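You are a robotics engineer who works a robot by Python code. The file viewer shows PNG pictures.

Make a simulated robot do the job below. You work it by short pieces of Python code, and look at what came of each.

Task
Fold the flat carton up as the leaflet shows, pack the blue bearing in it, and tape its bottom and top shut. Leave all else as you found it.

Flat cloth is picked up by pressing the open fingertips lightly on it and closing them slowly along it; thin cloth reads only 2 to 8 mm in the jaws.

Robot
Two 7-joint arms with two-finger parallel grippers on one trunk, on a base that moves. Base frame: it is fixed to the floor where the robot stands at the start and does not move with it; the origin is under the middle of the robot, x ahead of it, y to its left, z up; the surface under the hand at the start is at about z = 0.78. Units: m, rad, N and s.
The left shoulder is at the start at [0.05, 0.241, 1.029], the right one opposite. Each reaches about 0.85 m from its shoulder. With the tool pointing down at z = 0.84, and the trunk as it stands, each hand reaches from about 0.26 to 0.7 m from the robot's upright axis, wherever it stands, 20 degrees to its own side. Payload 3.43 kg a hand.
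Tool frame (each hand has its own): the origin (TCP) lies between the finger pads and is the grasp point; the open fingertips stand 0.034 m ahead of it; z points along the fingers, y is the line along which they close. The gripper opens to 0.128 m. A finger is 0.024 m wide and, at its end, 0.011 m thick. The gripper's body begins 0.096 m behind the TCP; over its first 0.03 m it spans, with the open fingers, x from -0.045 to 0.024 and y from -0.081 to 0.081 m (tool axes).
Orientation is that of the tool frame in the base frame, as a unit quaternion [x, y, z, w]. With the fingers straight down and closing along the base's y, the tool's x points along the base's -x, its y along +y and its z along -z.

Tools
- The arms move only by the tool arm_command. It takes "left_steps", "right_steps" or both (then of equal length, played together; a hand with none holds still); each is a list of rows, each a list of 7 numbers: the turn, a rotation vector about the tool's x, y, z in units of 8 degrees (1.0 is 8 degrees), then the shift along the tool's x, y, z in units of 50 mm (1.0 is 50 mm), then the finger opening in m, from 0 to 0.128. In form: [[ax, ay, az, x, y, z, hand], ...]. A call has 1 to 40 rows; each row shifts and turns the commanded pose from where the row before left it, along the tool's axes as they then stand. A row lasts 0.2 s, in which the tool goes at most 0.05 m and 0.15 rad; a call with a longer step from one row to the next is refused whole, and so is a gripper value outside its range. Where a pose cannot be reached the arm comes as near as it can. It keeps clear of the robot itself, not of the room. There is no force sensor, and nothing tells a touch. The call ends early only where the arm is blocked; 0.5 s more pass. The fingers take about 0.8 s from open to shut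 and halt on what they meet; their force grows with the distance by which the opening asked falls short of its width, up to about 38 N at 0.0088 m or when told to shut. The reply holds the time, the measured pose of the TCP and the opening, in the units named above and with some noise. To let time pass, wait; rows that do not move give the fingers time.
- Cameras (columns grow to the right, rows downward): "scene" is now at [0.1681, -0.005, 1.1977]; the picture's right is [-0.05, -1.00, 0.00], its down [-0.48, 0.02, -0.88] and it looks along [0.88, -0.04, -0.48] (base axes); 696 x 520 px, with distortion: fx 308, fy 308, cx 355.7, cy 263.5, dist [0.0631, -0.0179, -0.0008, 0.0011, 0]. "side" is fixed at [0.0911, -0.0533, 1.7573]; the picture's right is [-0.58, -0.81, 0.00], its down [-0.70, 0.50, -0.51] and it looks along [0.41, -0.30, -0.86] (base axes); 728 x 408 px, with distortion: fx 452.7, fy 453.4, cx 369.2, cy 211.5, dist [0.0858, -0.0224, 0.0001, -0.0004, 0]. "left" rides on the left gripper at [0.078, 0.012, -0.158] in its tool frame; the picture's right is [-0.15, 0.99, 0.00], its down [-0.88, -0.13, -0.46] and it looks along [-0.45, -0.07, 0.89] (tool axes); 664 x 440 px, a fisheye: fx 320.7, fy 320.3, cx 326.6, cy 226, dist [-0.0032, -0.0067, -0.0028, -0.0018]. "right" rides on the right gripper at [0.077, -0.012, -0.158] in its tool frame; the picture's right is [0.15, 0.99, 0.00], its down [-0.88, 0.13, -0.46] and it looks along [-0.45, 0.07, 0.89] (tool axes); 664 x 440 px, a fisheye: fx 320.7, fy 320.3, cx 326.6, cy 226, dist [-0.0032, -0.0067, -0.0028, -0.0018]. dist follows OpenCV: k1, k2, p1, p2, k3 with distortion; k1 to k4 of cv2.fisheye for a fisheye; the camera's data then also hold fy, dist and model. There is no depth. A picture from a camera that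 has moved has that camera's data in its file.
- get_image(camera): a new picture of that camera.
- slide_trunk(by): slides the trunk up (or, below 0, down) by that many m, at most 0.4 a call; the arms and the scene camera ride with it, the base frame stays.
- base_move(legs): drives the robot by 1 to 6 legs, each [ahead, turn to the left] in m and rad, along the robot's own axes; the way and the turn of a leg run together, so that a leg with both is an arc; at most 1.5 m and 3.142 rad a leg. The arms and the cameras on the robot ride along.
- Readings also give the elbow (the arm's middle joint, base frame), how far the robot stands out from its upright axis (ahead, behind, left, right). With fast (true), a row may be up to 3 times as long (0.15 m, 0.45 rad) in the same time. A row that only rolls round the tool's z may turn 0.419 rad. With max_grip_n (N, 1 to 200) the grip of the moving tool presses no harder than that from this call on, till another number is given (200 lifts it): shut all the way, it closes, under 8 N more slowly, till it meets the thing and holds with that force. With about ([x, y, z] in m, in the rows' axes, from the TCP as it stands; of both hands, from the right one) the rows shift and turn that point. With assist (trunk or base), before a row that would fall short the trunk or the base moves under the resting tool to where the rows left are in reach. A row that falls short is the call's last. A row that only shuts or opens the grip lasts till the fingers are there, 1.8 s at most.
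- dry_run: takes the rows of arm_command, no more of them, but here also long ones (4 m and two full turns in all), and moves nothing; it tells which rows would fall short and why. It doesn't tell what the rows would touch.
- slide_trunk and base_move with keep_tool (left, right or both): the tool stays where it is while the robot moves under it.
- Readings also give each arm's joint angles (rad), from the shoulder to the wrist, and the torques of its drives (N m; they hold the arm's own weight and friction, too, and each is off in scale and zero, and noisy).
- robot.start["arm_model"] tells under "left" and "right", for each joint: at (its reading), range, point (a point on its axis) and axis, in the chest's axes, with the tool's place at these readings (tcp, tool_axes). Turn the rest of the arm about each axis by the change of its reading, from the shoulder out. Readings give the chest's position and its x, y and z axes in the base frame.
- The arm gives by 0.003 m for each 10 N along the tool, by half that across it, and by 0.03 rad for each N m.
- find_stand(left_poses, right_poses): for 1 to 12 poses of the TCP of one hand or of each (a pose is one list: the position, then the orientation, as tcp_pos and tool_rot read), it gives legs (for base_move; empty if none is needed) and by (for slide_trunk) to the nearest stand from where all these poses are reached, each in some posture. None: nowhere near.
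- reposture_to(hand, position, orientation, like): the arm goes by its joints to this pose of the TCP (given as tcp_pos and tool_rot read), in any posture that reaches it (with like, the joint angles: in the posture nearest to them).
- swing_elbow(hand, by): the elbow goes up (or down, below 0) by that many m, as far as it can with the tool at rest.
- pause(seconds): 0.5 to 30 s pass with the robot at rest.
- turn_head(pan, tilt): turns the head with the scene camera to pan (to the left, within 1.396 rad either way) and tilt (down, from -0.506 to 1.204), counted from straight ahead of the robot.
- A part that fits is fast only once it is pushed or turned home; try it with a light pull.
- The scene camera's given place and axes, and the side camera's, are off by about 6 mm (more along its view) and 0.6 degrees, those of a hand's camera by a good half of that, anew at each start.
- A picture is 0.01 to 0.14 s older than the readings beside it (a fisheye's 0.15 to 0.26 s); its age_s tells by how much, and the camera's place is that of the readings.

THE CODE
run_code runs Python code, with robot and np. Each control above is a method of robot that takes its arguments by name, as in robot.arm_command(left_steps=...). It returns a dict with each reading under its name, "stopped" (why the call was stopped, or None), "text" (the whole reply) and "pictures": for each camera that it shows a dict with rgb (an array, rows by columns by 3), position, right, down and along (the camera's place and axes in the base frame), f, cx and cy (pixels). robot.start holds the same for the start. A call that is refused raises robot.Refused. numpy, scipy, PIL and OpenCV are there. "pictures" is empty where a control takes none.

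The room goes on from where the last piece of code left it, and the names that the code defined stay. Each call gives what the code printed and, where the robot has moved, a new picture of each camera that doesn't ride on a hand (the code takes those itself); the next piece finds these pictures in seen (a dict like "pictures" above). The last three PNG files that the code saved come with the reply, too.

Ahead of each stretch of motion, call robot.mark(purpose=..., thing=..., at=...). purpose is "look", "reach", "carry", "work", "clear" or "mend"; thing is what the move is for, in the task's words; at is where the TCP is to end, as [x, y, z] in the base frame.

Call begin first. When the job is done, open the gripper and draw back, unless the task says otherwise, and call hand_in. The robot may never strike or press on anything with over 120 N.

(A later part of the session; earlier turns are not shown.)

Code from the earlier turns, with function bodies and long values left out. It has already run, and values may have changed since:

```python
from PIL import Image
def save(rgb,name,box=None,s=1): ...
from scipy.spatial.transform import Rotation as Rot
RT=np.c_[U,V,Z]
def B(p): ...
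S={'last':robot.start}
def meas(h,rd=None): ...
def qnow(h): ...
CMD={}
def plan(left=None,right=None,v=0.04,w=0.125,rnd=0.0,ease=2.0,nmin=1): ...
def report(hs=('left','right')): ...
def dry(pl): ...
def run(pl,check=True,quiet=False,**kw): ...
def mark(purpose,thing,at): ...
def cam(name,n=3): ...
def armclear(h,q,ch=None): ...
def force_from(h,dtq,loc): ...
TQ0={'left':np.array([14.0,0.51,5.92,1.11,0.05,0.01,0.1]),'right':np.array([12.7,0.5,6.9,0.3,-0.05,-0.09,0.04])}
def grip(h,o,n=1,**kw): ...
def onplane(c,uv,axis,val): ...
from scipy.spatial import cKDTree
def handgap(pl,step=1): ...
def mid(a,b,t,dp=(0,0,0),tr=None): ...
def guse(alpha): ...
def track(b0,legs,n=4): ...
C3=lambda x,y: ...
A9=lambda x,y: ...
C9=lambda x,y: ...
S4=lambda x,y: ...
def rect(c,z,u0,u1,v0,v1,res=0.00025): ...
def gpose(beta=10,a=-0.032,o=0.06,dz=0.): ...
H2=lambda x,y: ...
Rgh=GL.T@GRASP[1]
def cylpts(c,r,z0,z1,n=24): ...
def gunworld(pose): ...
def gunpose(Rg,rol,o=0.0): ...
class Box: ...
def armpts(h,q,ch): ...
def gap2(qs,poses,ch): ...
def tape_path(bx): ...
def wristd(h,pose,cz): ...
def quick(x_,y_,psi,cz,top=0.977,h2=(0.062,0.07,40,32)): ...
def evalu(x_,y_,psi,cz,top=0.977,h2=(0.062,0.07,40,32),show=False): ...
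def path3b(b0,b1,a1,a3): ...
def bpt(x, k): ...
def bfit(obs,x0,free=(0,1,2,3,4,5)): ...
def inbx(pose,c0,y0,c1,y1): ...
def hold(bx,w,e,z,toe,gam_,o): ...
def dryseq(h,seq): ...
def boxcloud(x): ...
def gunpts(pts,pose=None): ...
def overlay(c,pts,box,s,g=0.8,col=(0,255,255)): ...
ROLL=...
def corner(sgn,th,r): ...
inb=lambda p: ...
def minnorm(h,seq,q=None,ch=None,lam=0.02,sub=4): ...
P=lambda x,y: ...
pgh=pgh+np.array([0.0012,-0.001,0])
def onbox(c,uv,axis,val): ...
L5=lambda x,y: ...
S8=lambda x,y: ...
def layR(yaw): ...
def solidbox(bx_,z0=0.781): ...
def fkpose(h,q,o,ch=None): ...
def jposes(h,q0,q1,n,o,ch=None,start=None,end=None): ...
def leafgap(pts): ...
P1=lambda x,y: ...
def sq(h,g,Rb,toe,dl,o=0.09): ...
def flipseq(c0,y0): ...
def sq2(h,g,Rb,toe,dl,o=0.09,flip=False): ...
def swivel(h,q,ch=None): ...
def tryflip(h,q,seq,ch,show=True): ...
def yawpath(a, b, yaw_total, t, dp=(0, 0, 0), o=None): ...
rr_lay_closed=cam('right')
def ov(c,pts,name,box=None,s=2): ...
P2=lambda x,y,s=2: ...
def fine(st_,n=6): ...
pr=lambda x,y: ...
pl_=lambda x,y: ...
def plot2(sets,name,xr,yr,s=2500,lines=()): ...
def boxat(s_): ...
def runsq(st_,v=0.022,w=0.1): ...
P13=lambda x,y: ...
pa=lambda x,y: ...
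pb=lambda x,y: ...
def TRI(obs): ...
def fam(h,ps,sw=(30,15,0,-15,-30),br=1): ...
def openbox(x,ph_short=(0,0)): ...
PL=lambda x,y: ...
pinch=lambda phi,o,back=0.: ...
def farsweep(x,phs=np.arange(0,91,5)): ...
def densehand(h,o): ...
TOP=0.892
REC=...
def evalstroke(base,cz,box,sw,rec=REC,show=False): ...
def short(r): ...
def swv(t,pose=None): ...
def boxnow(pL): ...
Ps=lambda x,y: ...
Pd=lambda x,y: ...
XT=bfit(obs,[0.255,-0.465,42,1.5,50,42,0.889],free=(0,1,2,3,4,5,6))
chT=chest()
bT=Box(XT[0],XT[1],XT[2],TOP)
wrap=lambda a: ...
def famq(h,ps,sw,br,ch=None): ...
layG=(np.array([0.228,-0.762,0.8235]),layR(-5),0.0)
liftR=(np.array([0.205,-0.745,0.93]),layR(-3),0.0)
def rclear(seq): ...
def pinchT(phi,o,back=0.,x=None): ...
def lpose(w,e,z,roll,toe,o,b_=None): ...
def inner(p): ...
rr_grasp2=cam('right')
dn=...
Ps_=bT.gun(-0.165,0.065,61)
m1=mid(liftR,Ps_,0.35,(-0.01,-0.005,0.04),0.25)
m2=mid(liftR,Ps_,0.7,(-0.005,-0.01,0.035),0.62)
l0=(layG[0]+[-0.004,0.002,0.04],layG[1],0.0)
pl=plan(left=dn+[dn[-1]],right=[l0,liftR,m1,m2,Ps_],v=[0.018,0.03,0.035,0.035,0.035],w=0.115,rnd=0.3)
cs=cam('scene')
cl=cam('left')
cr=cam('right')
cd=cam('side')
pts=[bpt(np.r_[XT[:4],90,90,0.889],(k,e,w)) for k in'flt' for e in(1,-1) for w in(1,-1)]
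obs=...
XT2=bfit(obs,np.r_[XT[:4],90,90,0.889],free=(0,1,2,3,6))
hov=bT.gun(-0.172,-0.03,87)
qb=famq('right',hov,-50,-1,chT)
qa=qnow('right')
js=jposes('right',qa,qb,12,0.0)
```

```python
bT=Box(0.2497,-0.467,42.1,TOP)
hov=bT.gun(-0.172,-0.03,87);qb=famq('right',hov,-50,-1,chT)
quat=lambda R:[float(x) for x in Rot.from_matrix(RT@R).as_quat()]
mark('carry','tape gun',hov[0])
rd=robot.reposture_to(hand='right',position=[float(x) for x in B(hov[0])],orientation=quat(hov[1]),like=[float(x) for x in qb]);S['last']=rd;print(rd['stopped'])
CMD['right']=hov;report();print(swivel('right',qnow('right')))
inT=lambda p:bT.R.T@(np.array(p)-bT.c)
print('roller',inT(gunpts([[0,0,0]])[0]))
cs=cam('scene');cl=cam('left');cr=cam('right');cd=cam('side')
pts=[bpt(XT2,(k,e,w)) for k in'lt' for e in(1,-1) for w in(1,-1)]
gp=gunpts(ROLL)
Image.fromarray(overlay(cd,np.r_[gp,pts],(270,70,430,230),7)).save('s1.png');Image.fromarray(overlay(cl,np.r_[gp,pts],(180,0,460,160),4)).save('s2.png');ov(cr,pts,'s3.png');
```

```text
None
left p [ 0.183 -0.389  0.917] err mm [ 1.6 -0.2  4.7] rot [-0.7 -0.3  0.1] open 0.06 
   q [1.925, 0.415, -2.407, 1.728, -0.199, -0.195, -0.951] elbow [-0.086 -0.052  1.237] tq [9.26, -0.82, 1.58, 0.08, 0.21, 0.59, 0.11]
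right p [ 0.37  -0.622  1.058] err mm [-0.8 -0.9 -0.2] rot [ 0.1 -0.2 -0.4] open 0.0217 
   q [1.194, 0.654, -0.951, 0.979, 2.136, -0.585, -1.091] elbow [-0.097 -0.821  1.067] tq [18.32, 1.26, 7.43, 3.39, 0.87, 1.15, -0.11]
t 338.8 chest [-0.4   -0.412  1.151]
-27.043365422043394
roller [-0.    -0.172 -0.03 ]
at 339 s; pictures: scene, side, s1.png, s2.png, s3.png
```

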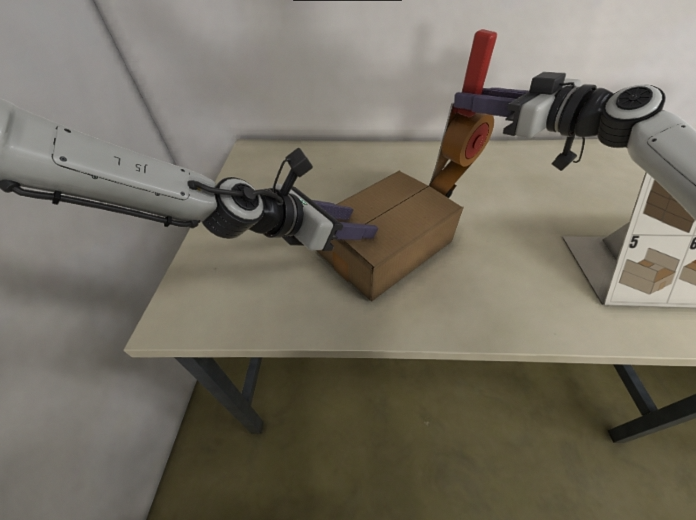

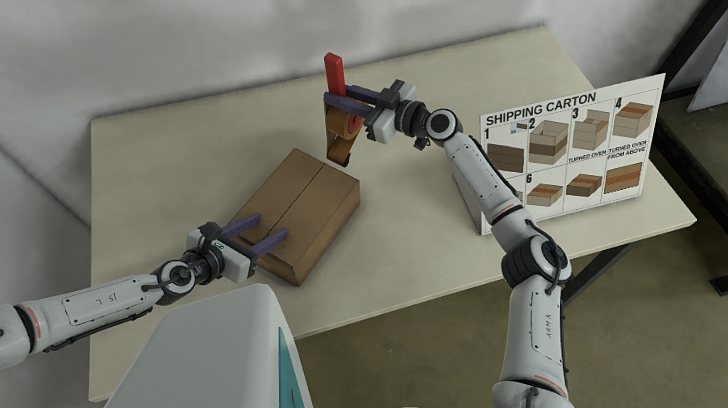

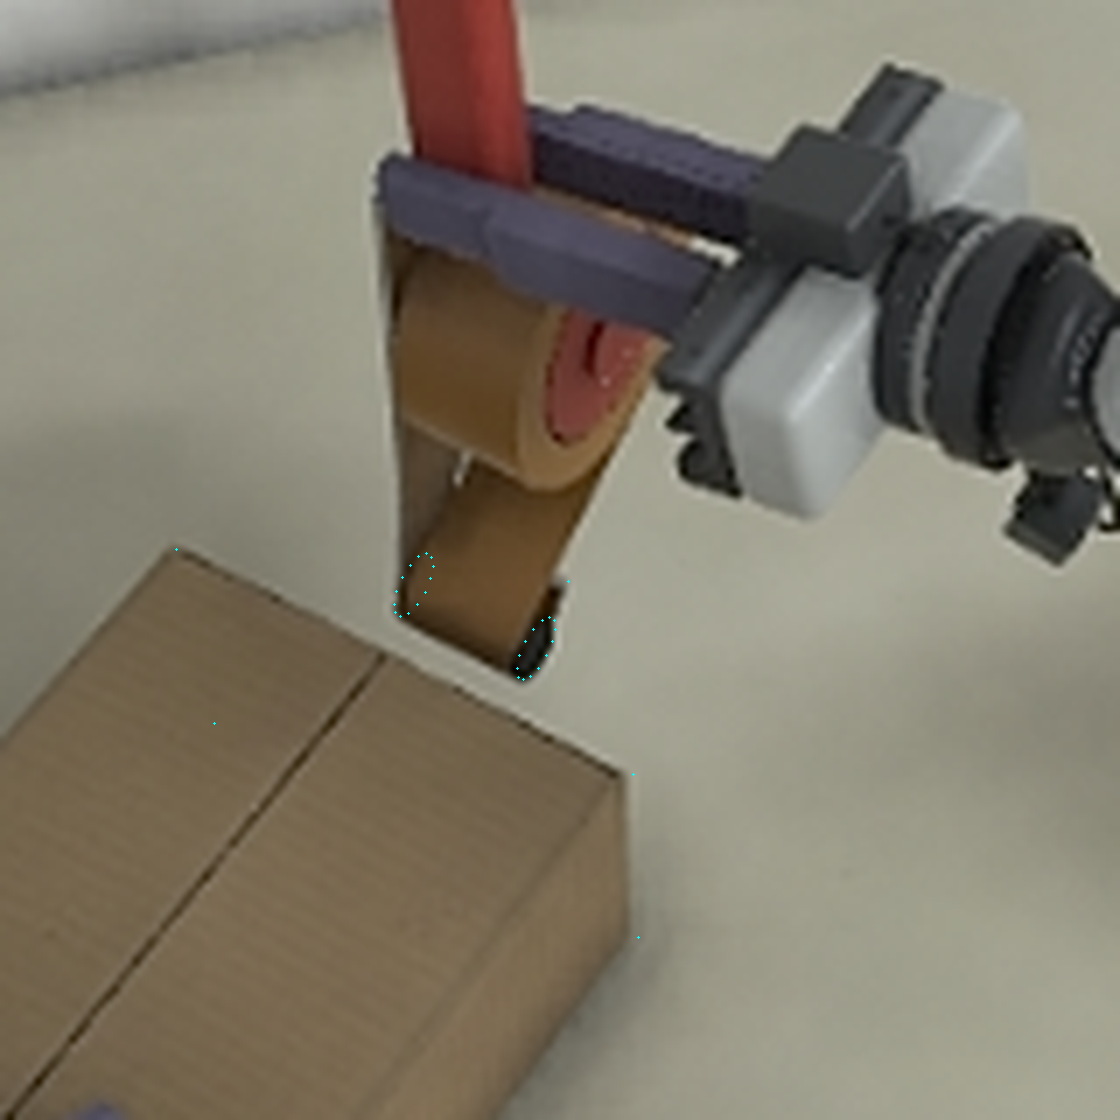

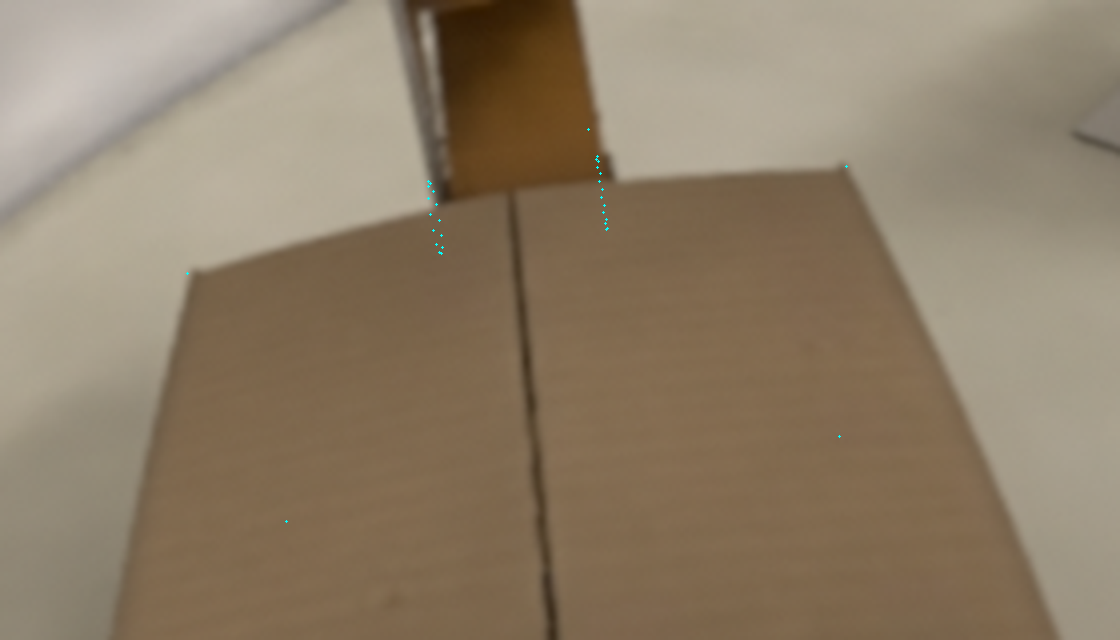

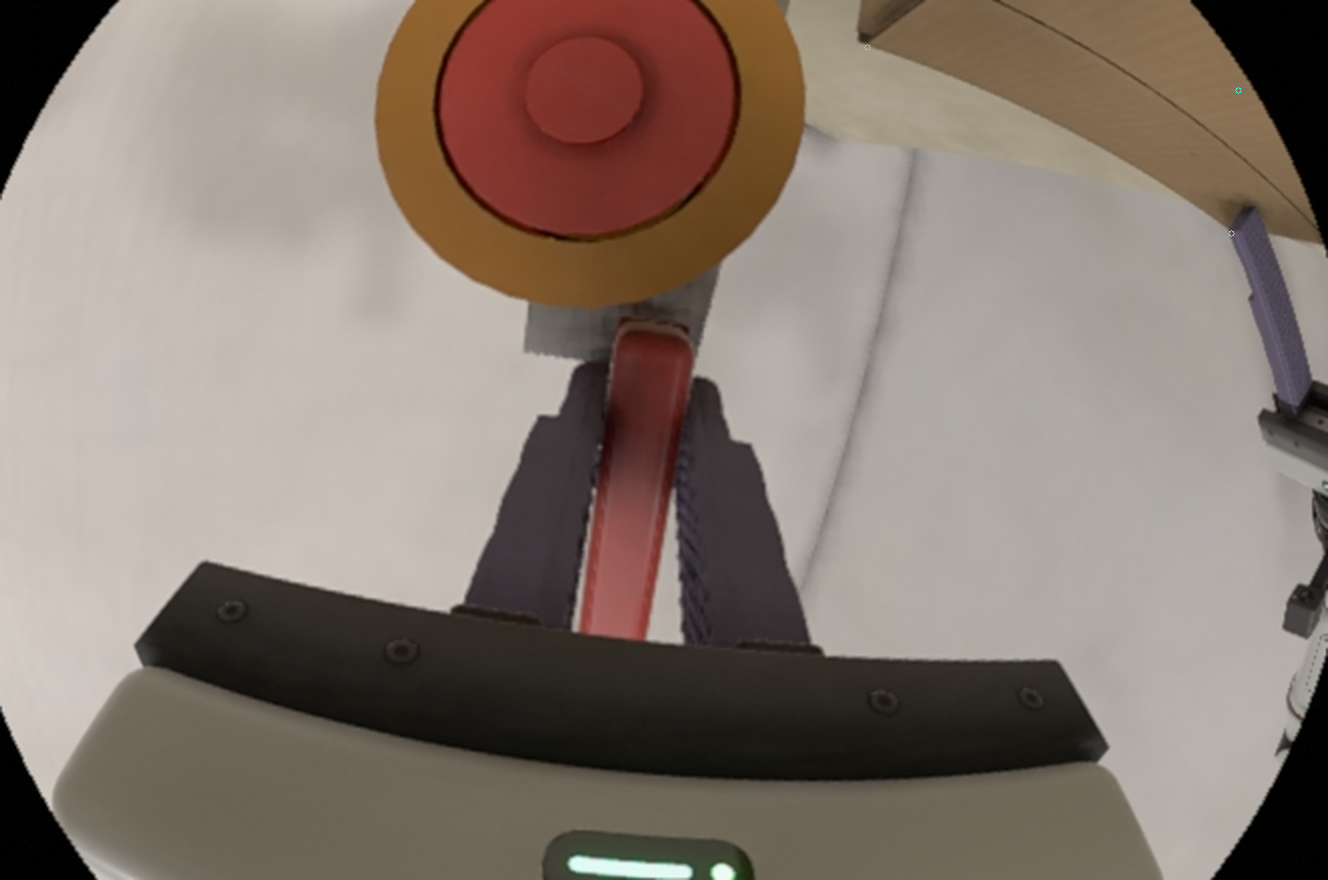

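```python
rd=robot.swing_elbow(hand='right',by=-0.055);S['last']=rd;print(rd['stopped']);report(('right',));print(swivel('right',qnow('right')))
TQ0['right']=np.array(rd['right_joint torques'])
for al in(90,93,96):
    seq=[bT.gun(-0.158,-0.08,al-2),bT.gun(-0.148,-0.0965,al),bT.gun(-0.133,-0.0965,al),bT.gun(-0.133,-0.004,al-4)]+[bT.gun(*r) for r in REC[4:]]
    o=minnorm('right',[CMD['right']]+seq,sub=3);Q=np.array([q for q,e in o])
    print(al,'minq4',Q[:,3].min().round(2),'maxq6',Q[:,5].max().round(2),max(e for q,e in o).round(4),rclear(seq[:4]),dryseq('right',seq)[:200])
```

```text
None
right p [ 0.368 -0.621  1.058] err mm [-2.  -0.  -0.2] rot [ 0.  -0.1 -0.4] open 0.0217 
   q [1.005, 0.447, -0.349, 0.984, 1.548, -0.841, -0.977] elbow [-0.097 -0.776  1.015] tq [18.27, 2.31, 4.79, 6.69, 1.28, 1.34, -0.19]
t 340.2 chest [-0.4   -0.412  1.151]
-59.432724164561314
90 minq4 0.96 maxq6 -0.73 0.0 {'leaf': np.float64(0.067), 'box': np.float64(0.001), 'table': np.float64(0.002)} right hand would fall short: row 8, 9, 10, 11, 12, 13, 14, 15, 16 (row 8: the arm would meet the other arm; short by 0.023 m and 0.035 rad; the last pose is in reach with the trunk moved by 0.05 m; wi
93 minq4 0.88 maxq6 -0.72 0.0 {'leaf': np.float64(0.052), 'box': np.float64(0.001), 'table': np.float64(0.003)} right hand would fall short: row 8, 9, 10, 11, 12, 13, 14, 15, 16 (row 8: the arm would meet the other arm; short by 0.023 m and 0.035 rad; the last pose is in reach with the trunk moved by 0.05 m; wi
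96 minq4 0.78 maxq6 -0.72 0.0 {'leaf': np.float64(0.041), 'box': np.float64(0.001), 'table': np.float64(0.003)} right hand would fall short: row 8, 9, 10, 11, 12, 13, 14, 15, 16 (row 8: the arm would meet the other arm; short by 0.025 m and 0.035 rad; the last pose is in reach with the trunk moved by 0.05 m; wi
at 340 s; pictures: scene, side
```

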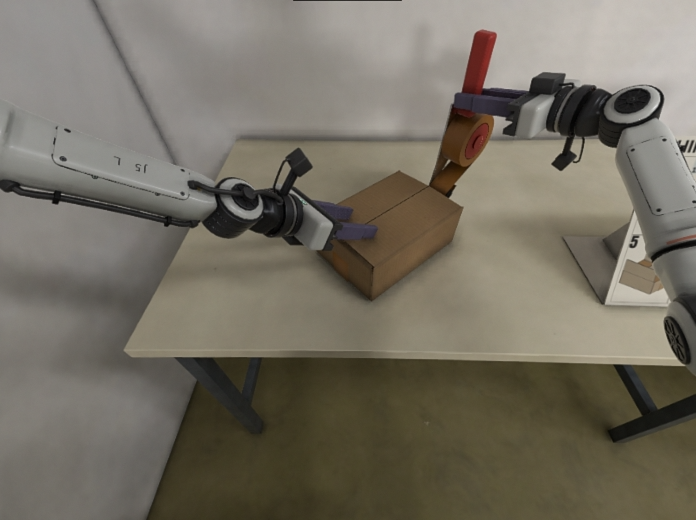

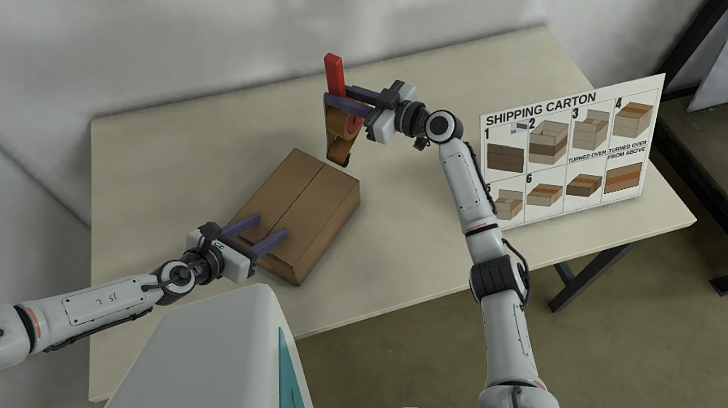

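```python
h1=hold(bT,0,0.085,-0.0135,55,0,0.06)
def gstate(tag=''):
    rd=S['last'];p,R=meas('right');tq=np.array(rd['right_joint torques'])
    print(tag,'roller',np.round(inT(gunpts([[0,0,0]])[0]),4),'cmd',np.round(inT(gunpts([[0,0,0]],CMD['right'])[0]),4),'open',rd['right_opening'],'tq',tq,'\n     left tip',np.round(inT(meas('left')[0]+meas('left')[1]@[-0.012,0,0.034]),4),rd['left_joint torques'])
mark('work','carton tape',bT.gun(-0.134,-0.0965,95)[0])
run(plan(left=[h1,h1],right=[bT.gun(-0.158,-0.08,93),bT.gun(-0.150,-0.0955,95)],v=[0.018,0.01]),quiet=True);gstate('near')
TQ0['right']=np.array(S['last']['right_joint torques']);cl0=cam('left');cr0=cam('right')
run(plan(right=[bT.gun(-0.134,-0.0965,95)],v=0.005),quiet=True);gstate('press')
print(force_from('right',np.array(S['last']['right_joint torques'])-TQ0['right'],Rgh.T@(-pgh)))
cl=cam('left');cr=cam('right');cd=cam('side')
save(np.concatenate([np.concatenate([cl0['rgb'],cl['rgb']],1),np.concatenate([cr0['rgb'],cr['rgb']],1)],0),'s1.png',None,1.2);save(cd['rgb'],'s2.png',(220,70,480,300),5)
```

```text
near roller [ 0.    -0.15  -0.095] cmd [ 0.    -0.15  -0.096] open 0.0217 tq [18.78  1.73  4.45  6.68  1.56  0.59 -0.09] 
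     left tip [ 0.002  0.083 -0.009] [8.45, -0.78, 0.74, 0.72, 0.32, 0.85, 0.13]
press roller [-0.001 -0.144 -0.096] cmd [-0.    -0.134 -0.097] open 0.0217 tq [16.29 -1.16  3.54  6.93  2.45 -0.43  0.73] 
     left tip [ 0.001  0.083 -0.009] [8.17, -1.15, 0.8, 0.42, 0.3, 0.8, 0.13]
(array([-2.776,  3.642, -1.467]), array([ 0.51 , -0.019, -0.513, -0.378, -0.132, -0.237, -0.025]))
at 344 s; pictures: scene, side, s1.png, s2.png
```

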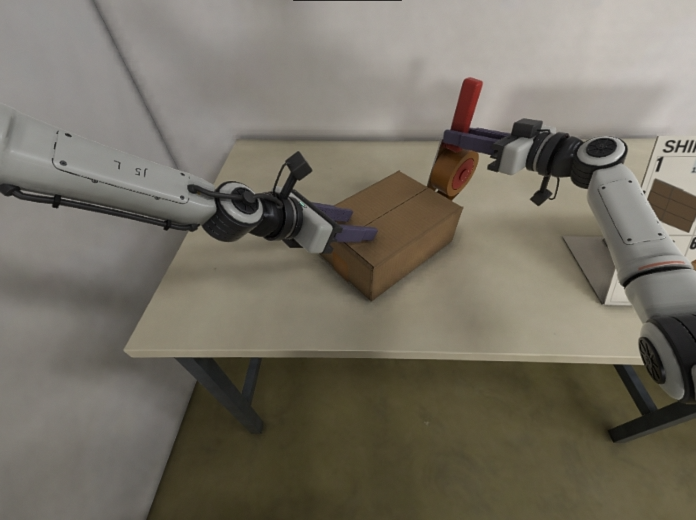

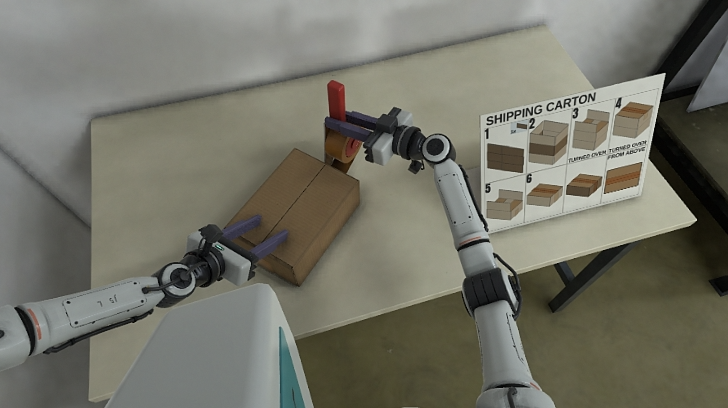

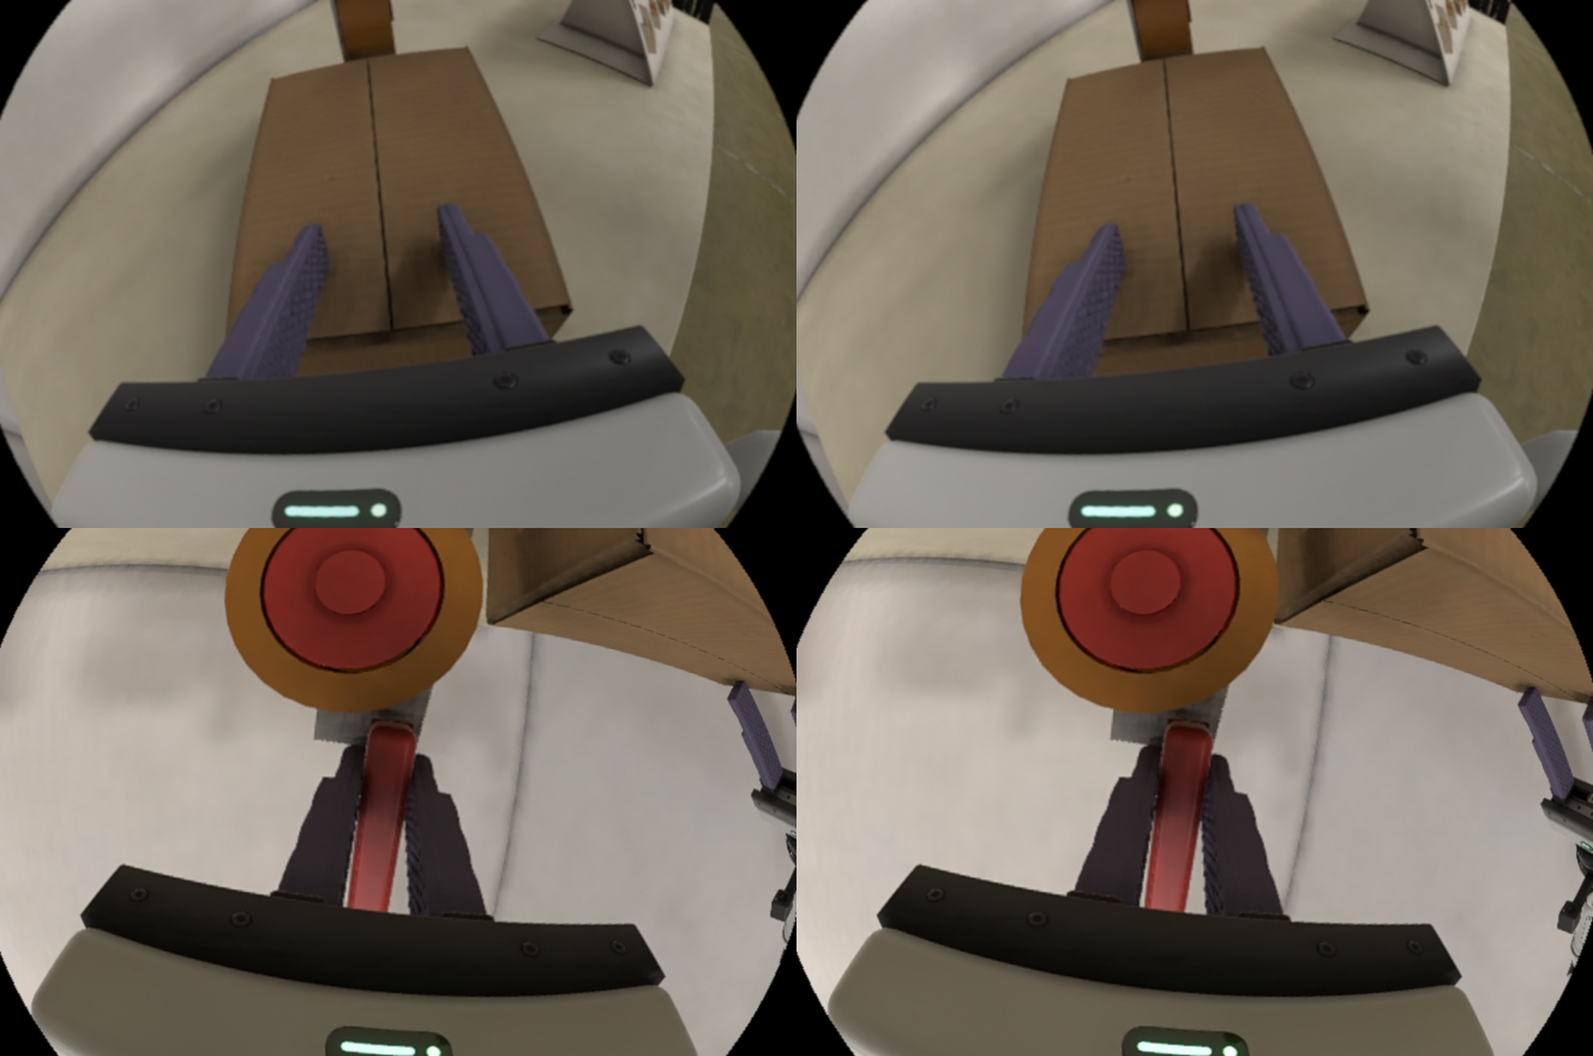

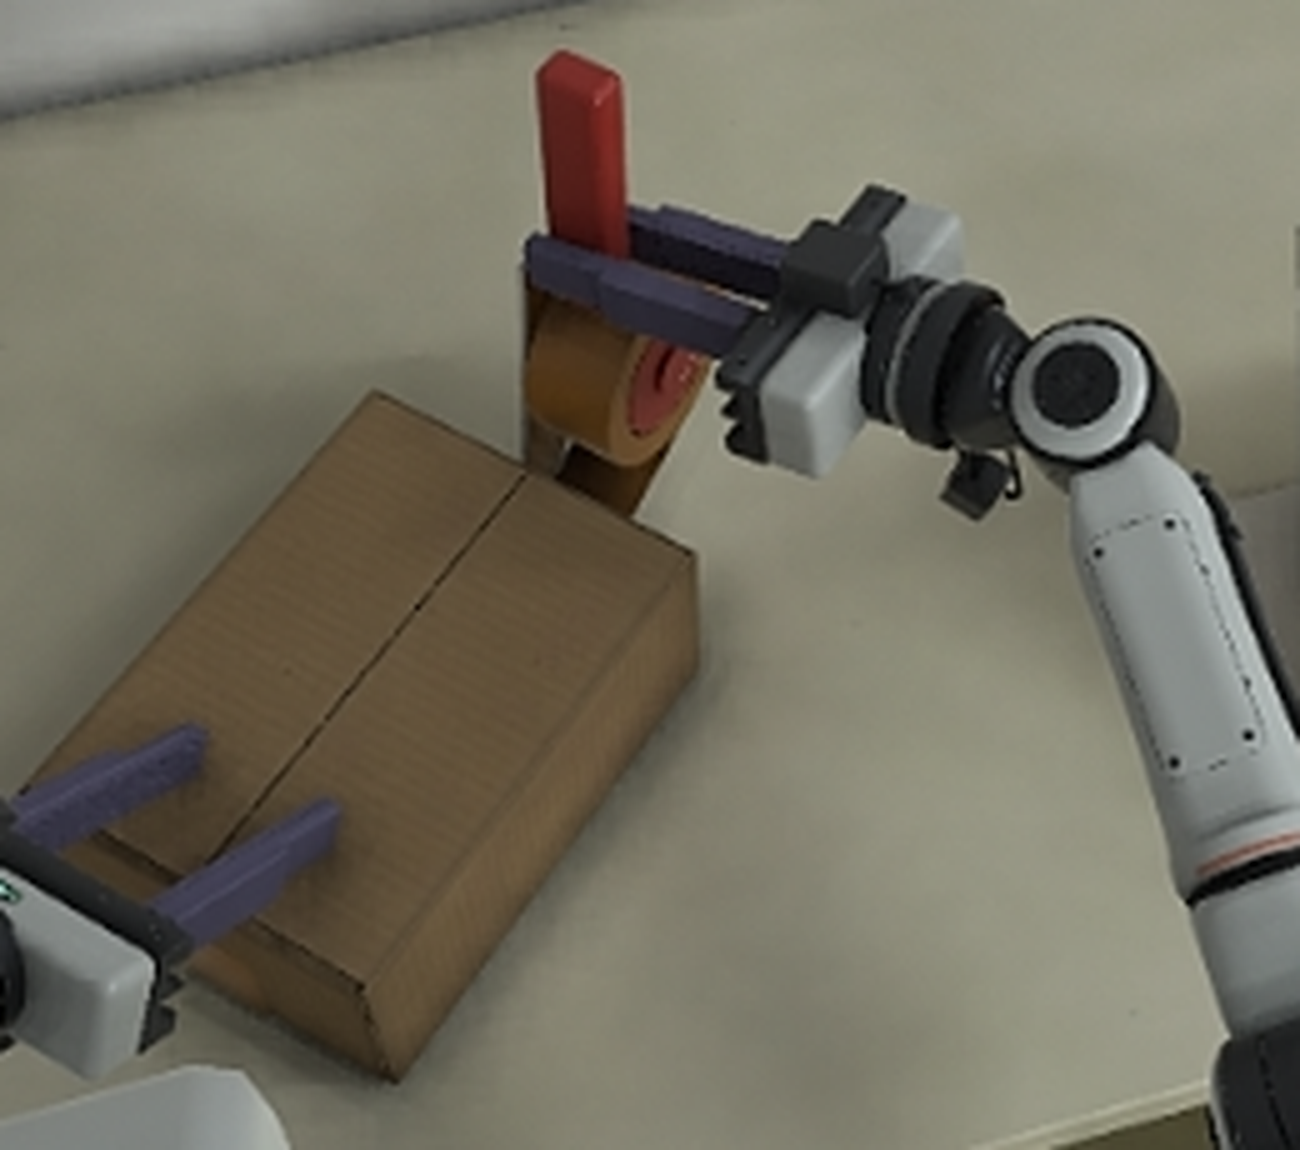

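```python
h1=hold(bT,0,0.085,-0.0085,55,0,0.06)
run(plan(left=[h1],right=[bT.gun(-0.128,-0.0965,95)],v=0.004),quiet=True);gstate('press')
print(force_from('right',np.array(S['last']['right_joint torques'])-TQ0['right'],Rgh.T@(-pgh))[0])
cl=cam('left');cr=cam('right')
save(np.concatenate([np.concatenate([cl0['rgb'],cl['rgb']],1),np.concatenate([cr0['rgb'],cr['rgb']],1)],0),'s1.png',None,1.2)
```

```text
press roller [-0.001 -0.138 -0.098] cmd [-0.    -0.128 -0.097] open 0.0217 tq [16.66 -0.95  4.12  7.44  2.53 -0.16  0.67] 
     left tip [ 0.001  0.083 -0.005] [10.73, -0.84, 2.08, 0.24, 0.18, 0.31, 0.14]
[-2.559  3.327 -0.662]
at 345 s; pictures: scene, side, s1.png
```

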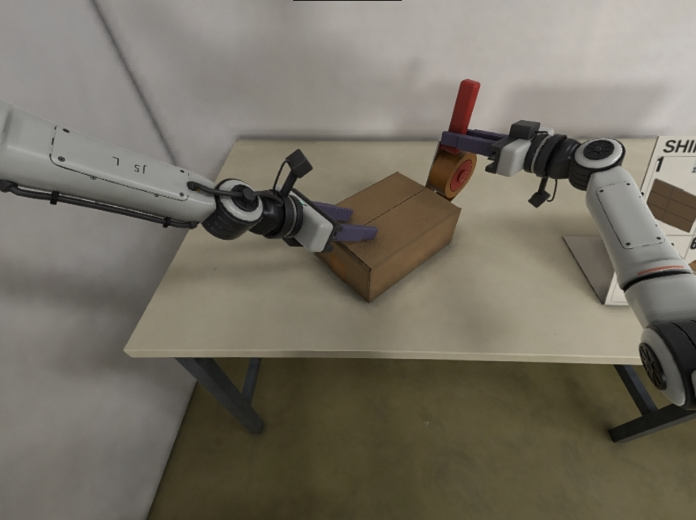

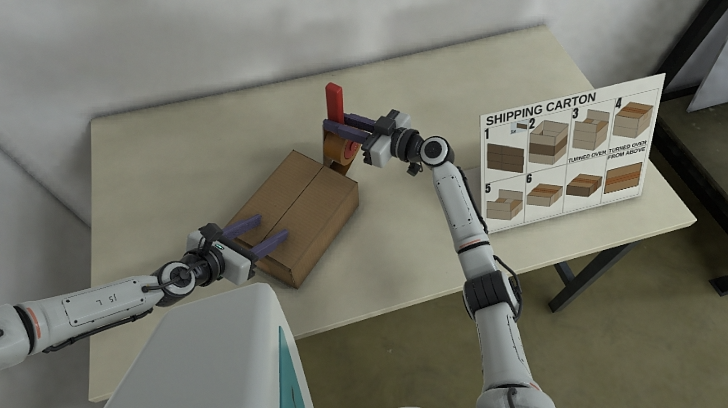

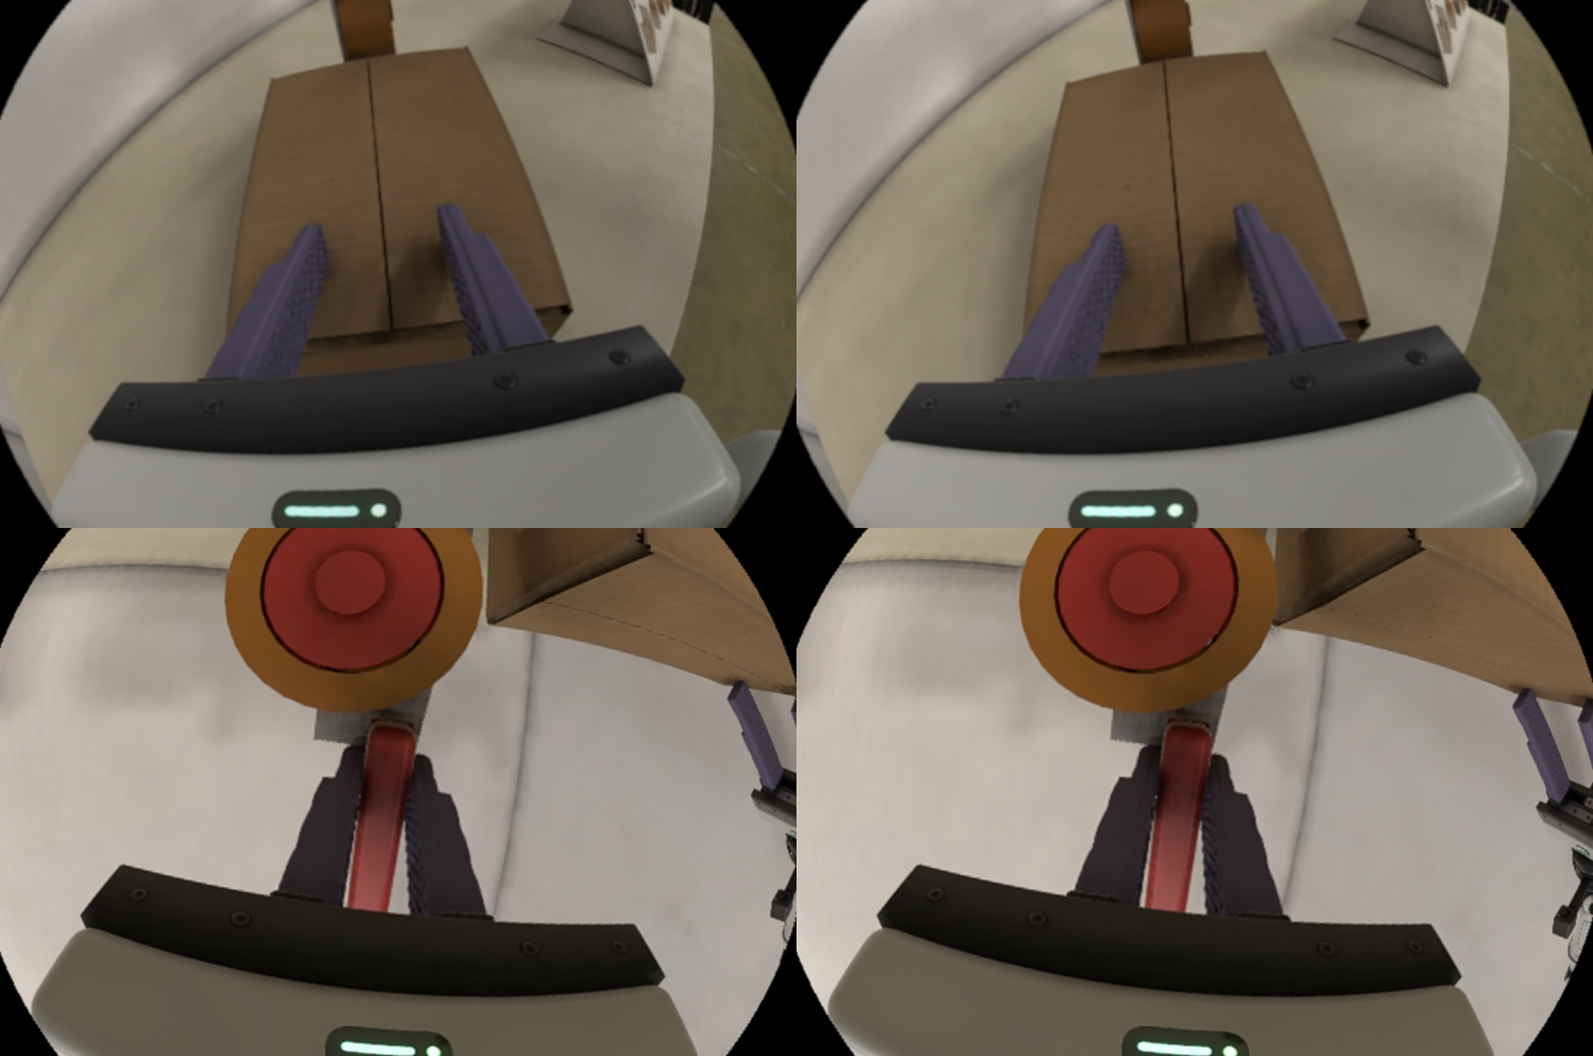

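```python
h2=hold(bT,0,0.085,-0.0115,55,0,0.126)
run(plan(left=[hold(bT,0,0.085,-0.008,55,0,0.1),hold(bT,0,0.085,-0.0095,55,0,0.126),h2],v=0.002),quiet=True);gstate('spread')
run(plan(right=[bT.gun(-0.1225,-0.096,95)],v=0.004),quiet=True);gstate('press')
print(force_from('right',np.array(S['last']['right_joint torques'])-TQ0['right'],Rgh.T@(-pgh))[0])
cl0=cl;cl=cam('left');cr=cam('right')
save(np.concatenate([np.concatenate([cl0['rgb'],cl['rgb']],1),np.concatenate([cr0['rgb'],cr['rgb']],1)],0),'s1.png',None,1.2)
```

```text
spread roller [-0.002 -0.139 -0.098] cmd [-0.    -0.128 -0.097] open 0.0217 tq [17.12 -1.38  4.3   7.5   2.55 -0.08  0.73] 
     left tip [ 0.001  0.083 -0.003] [5.81, -0.69, -1.12, 1.55, 0.38, 1.26, 0.08]
press roller [-0.001 -0.137 -0.097] cmd [ 0.    -0.122 -0.096] open 0.0218 tq [16.44 -1.88  3.34  7.74  3.04 -0.68  1.13] 
     left tip [ 0.001  0.083 -0.004] [5.95, -1.14, -0.92, 1.15, 0.38, 1.31, 0.11]
[-4.497  4.46  -0.21 ]
at 348 s; pictures: scene, side, s1.png
```

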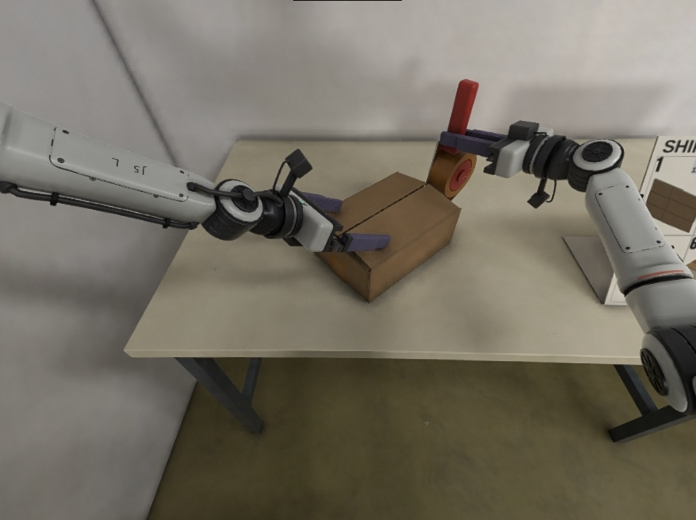

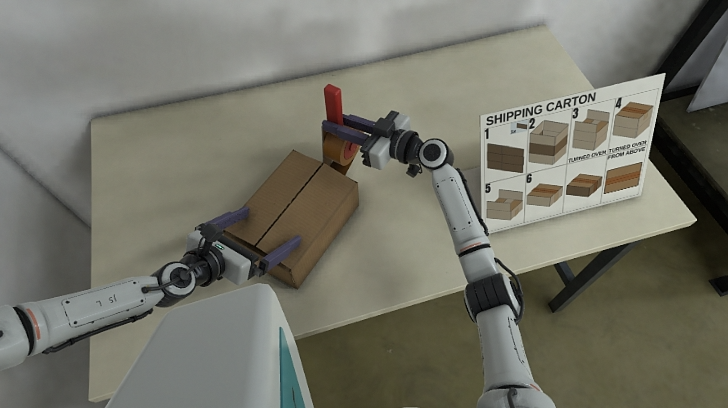

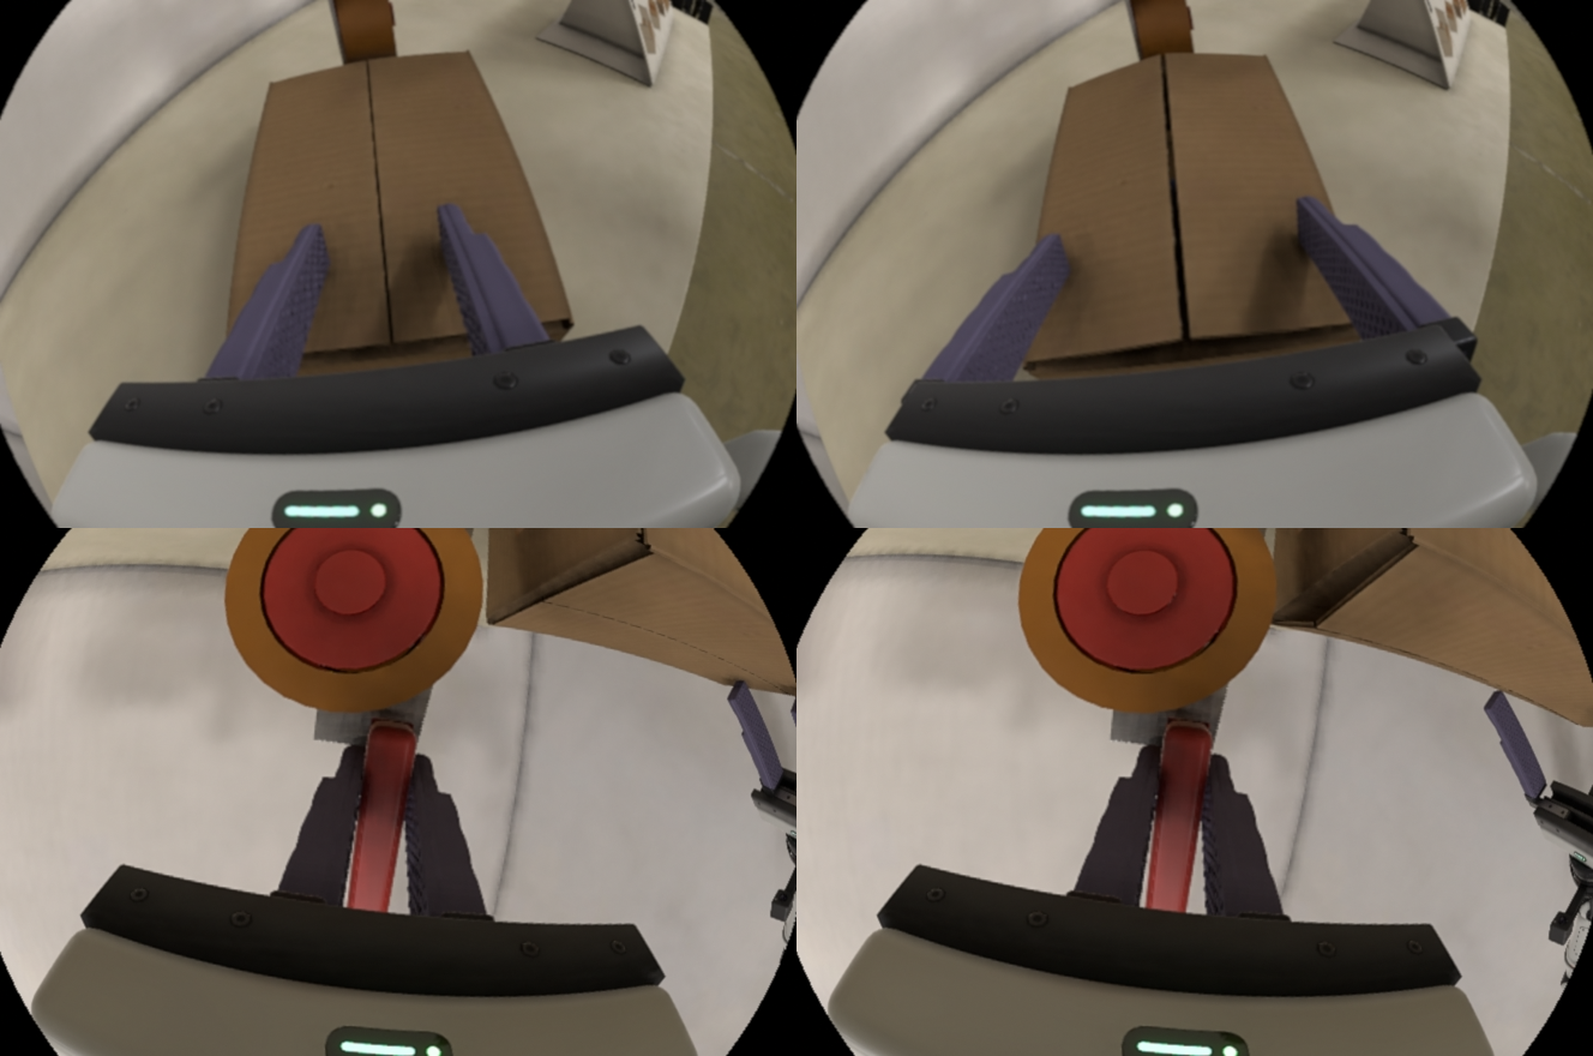

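```python
cs=cam('scene',5);cd=cam('side',5);cl=cam('left',5);cr=cam('right',5)
save(cd['rgb'],'s1.png',(220,130,380,300),7);save(cl['rgb'],'s2.png',(160,20,520,330),3.5);save(cr['rgb'],'s3.png',(380,0,664,200),4)
```

```text
at 348 s; pictures: s1.png, s2.png, s3.png
```

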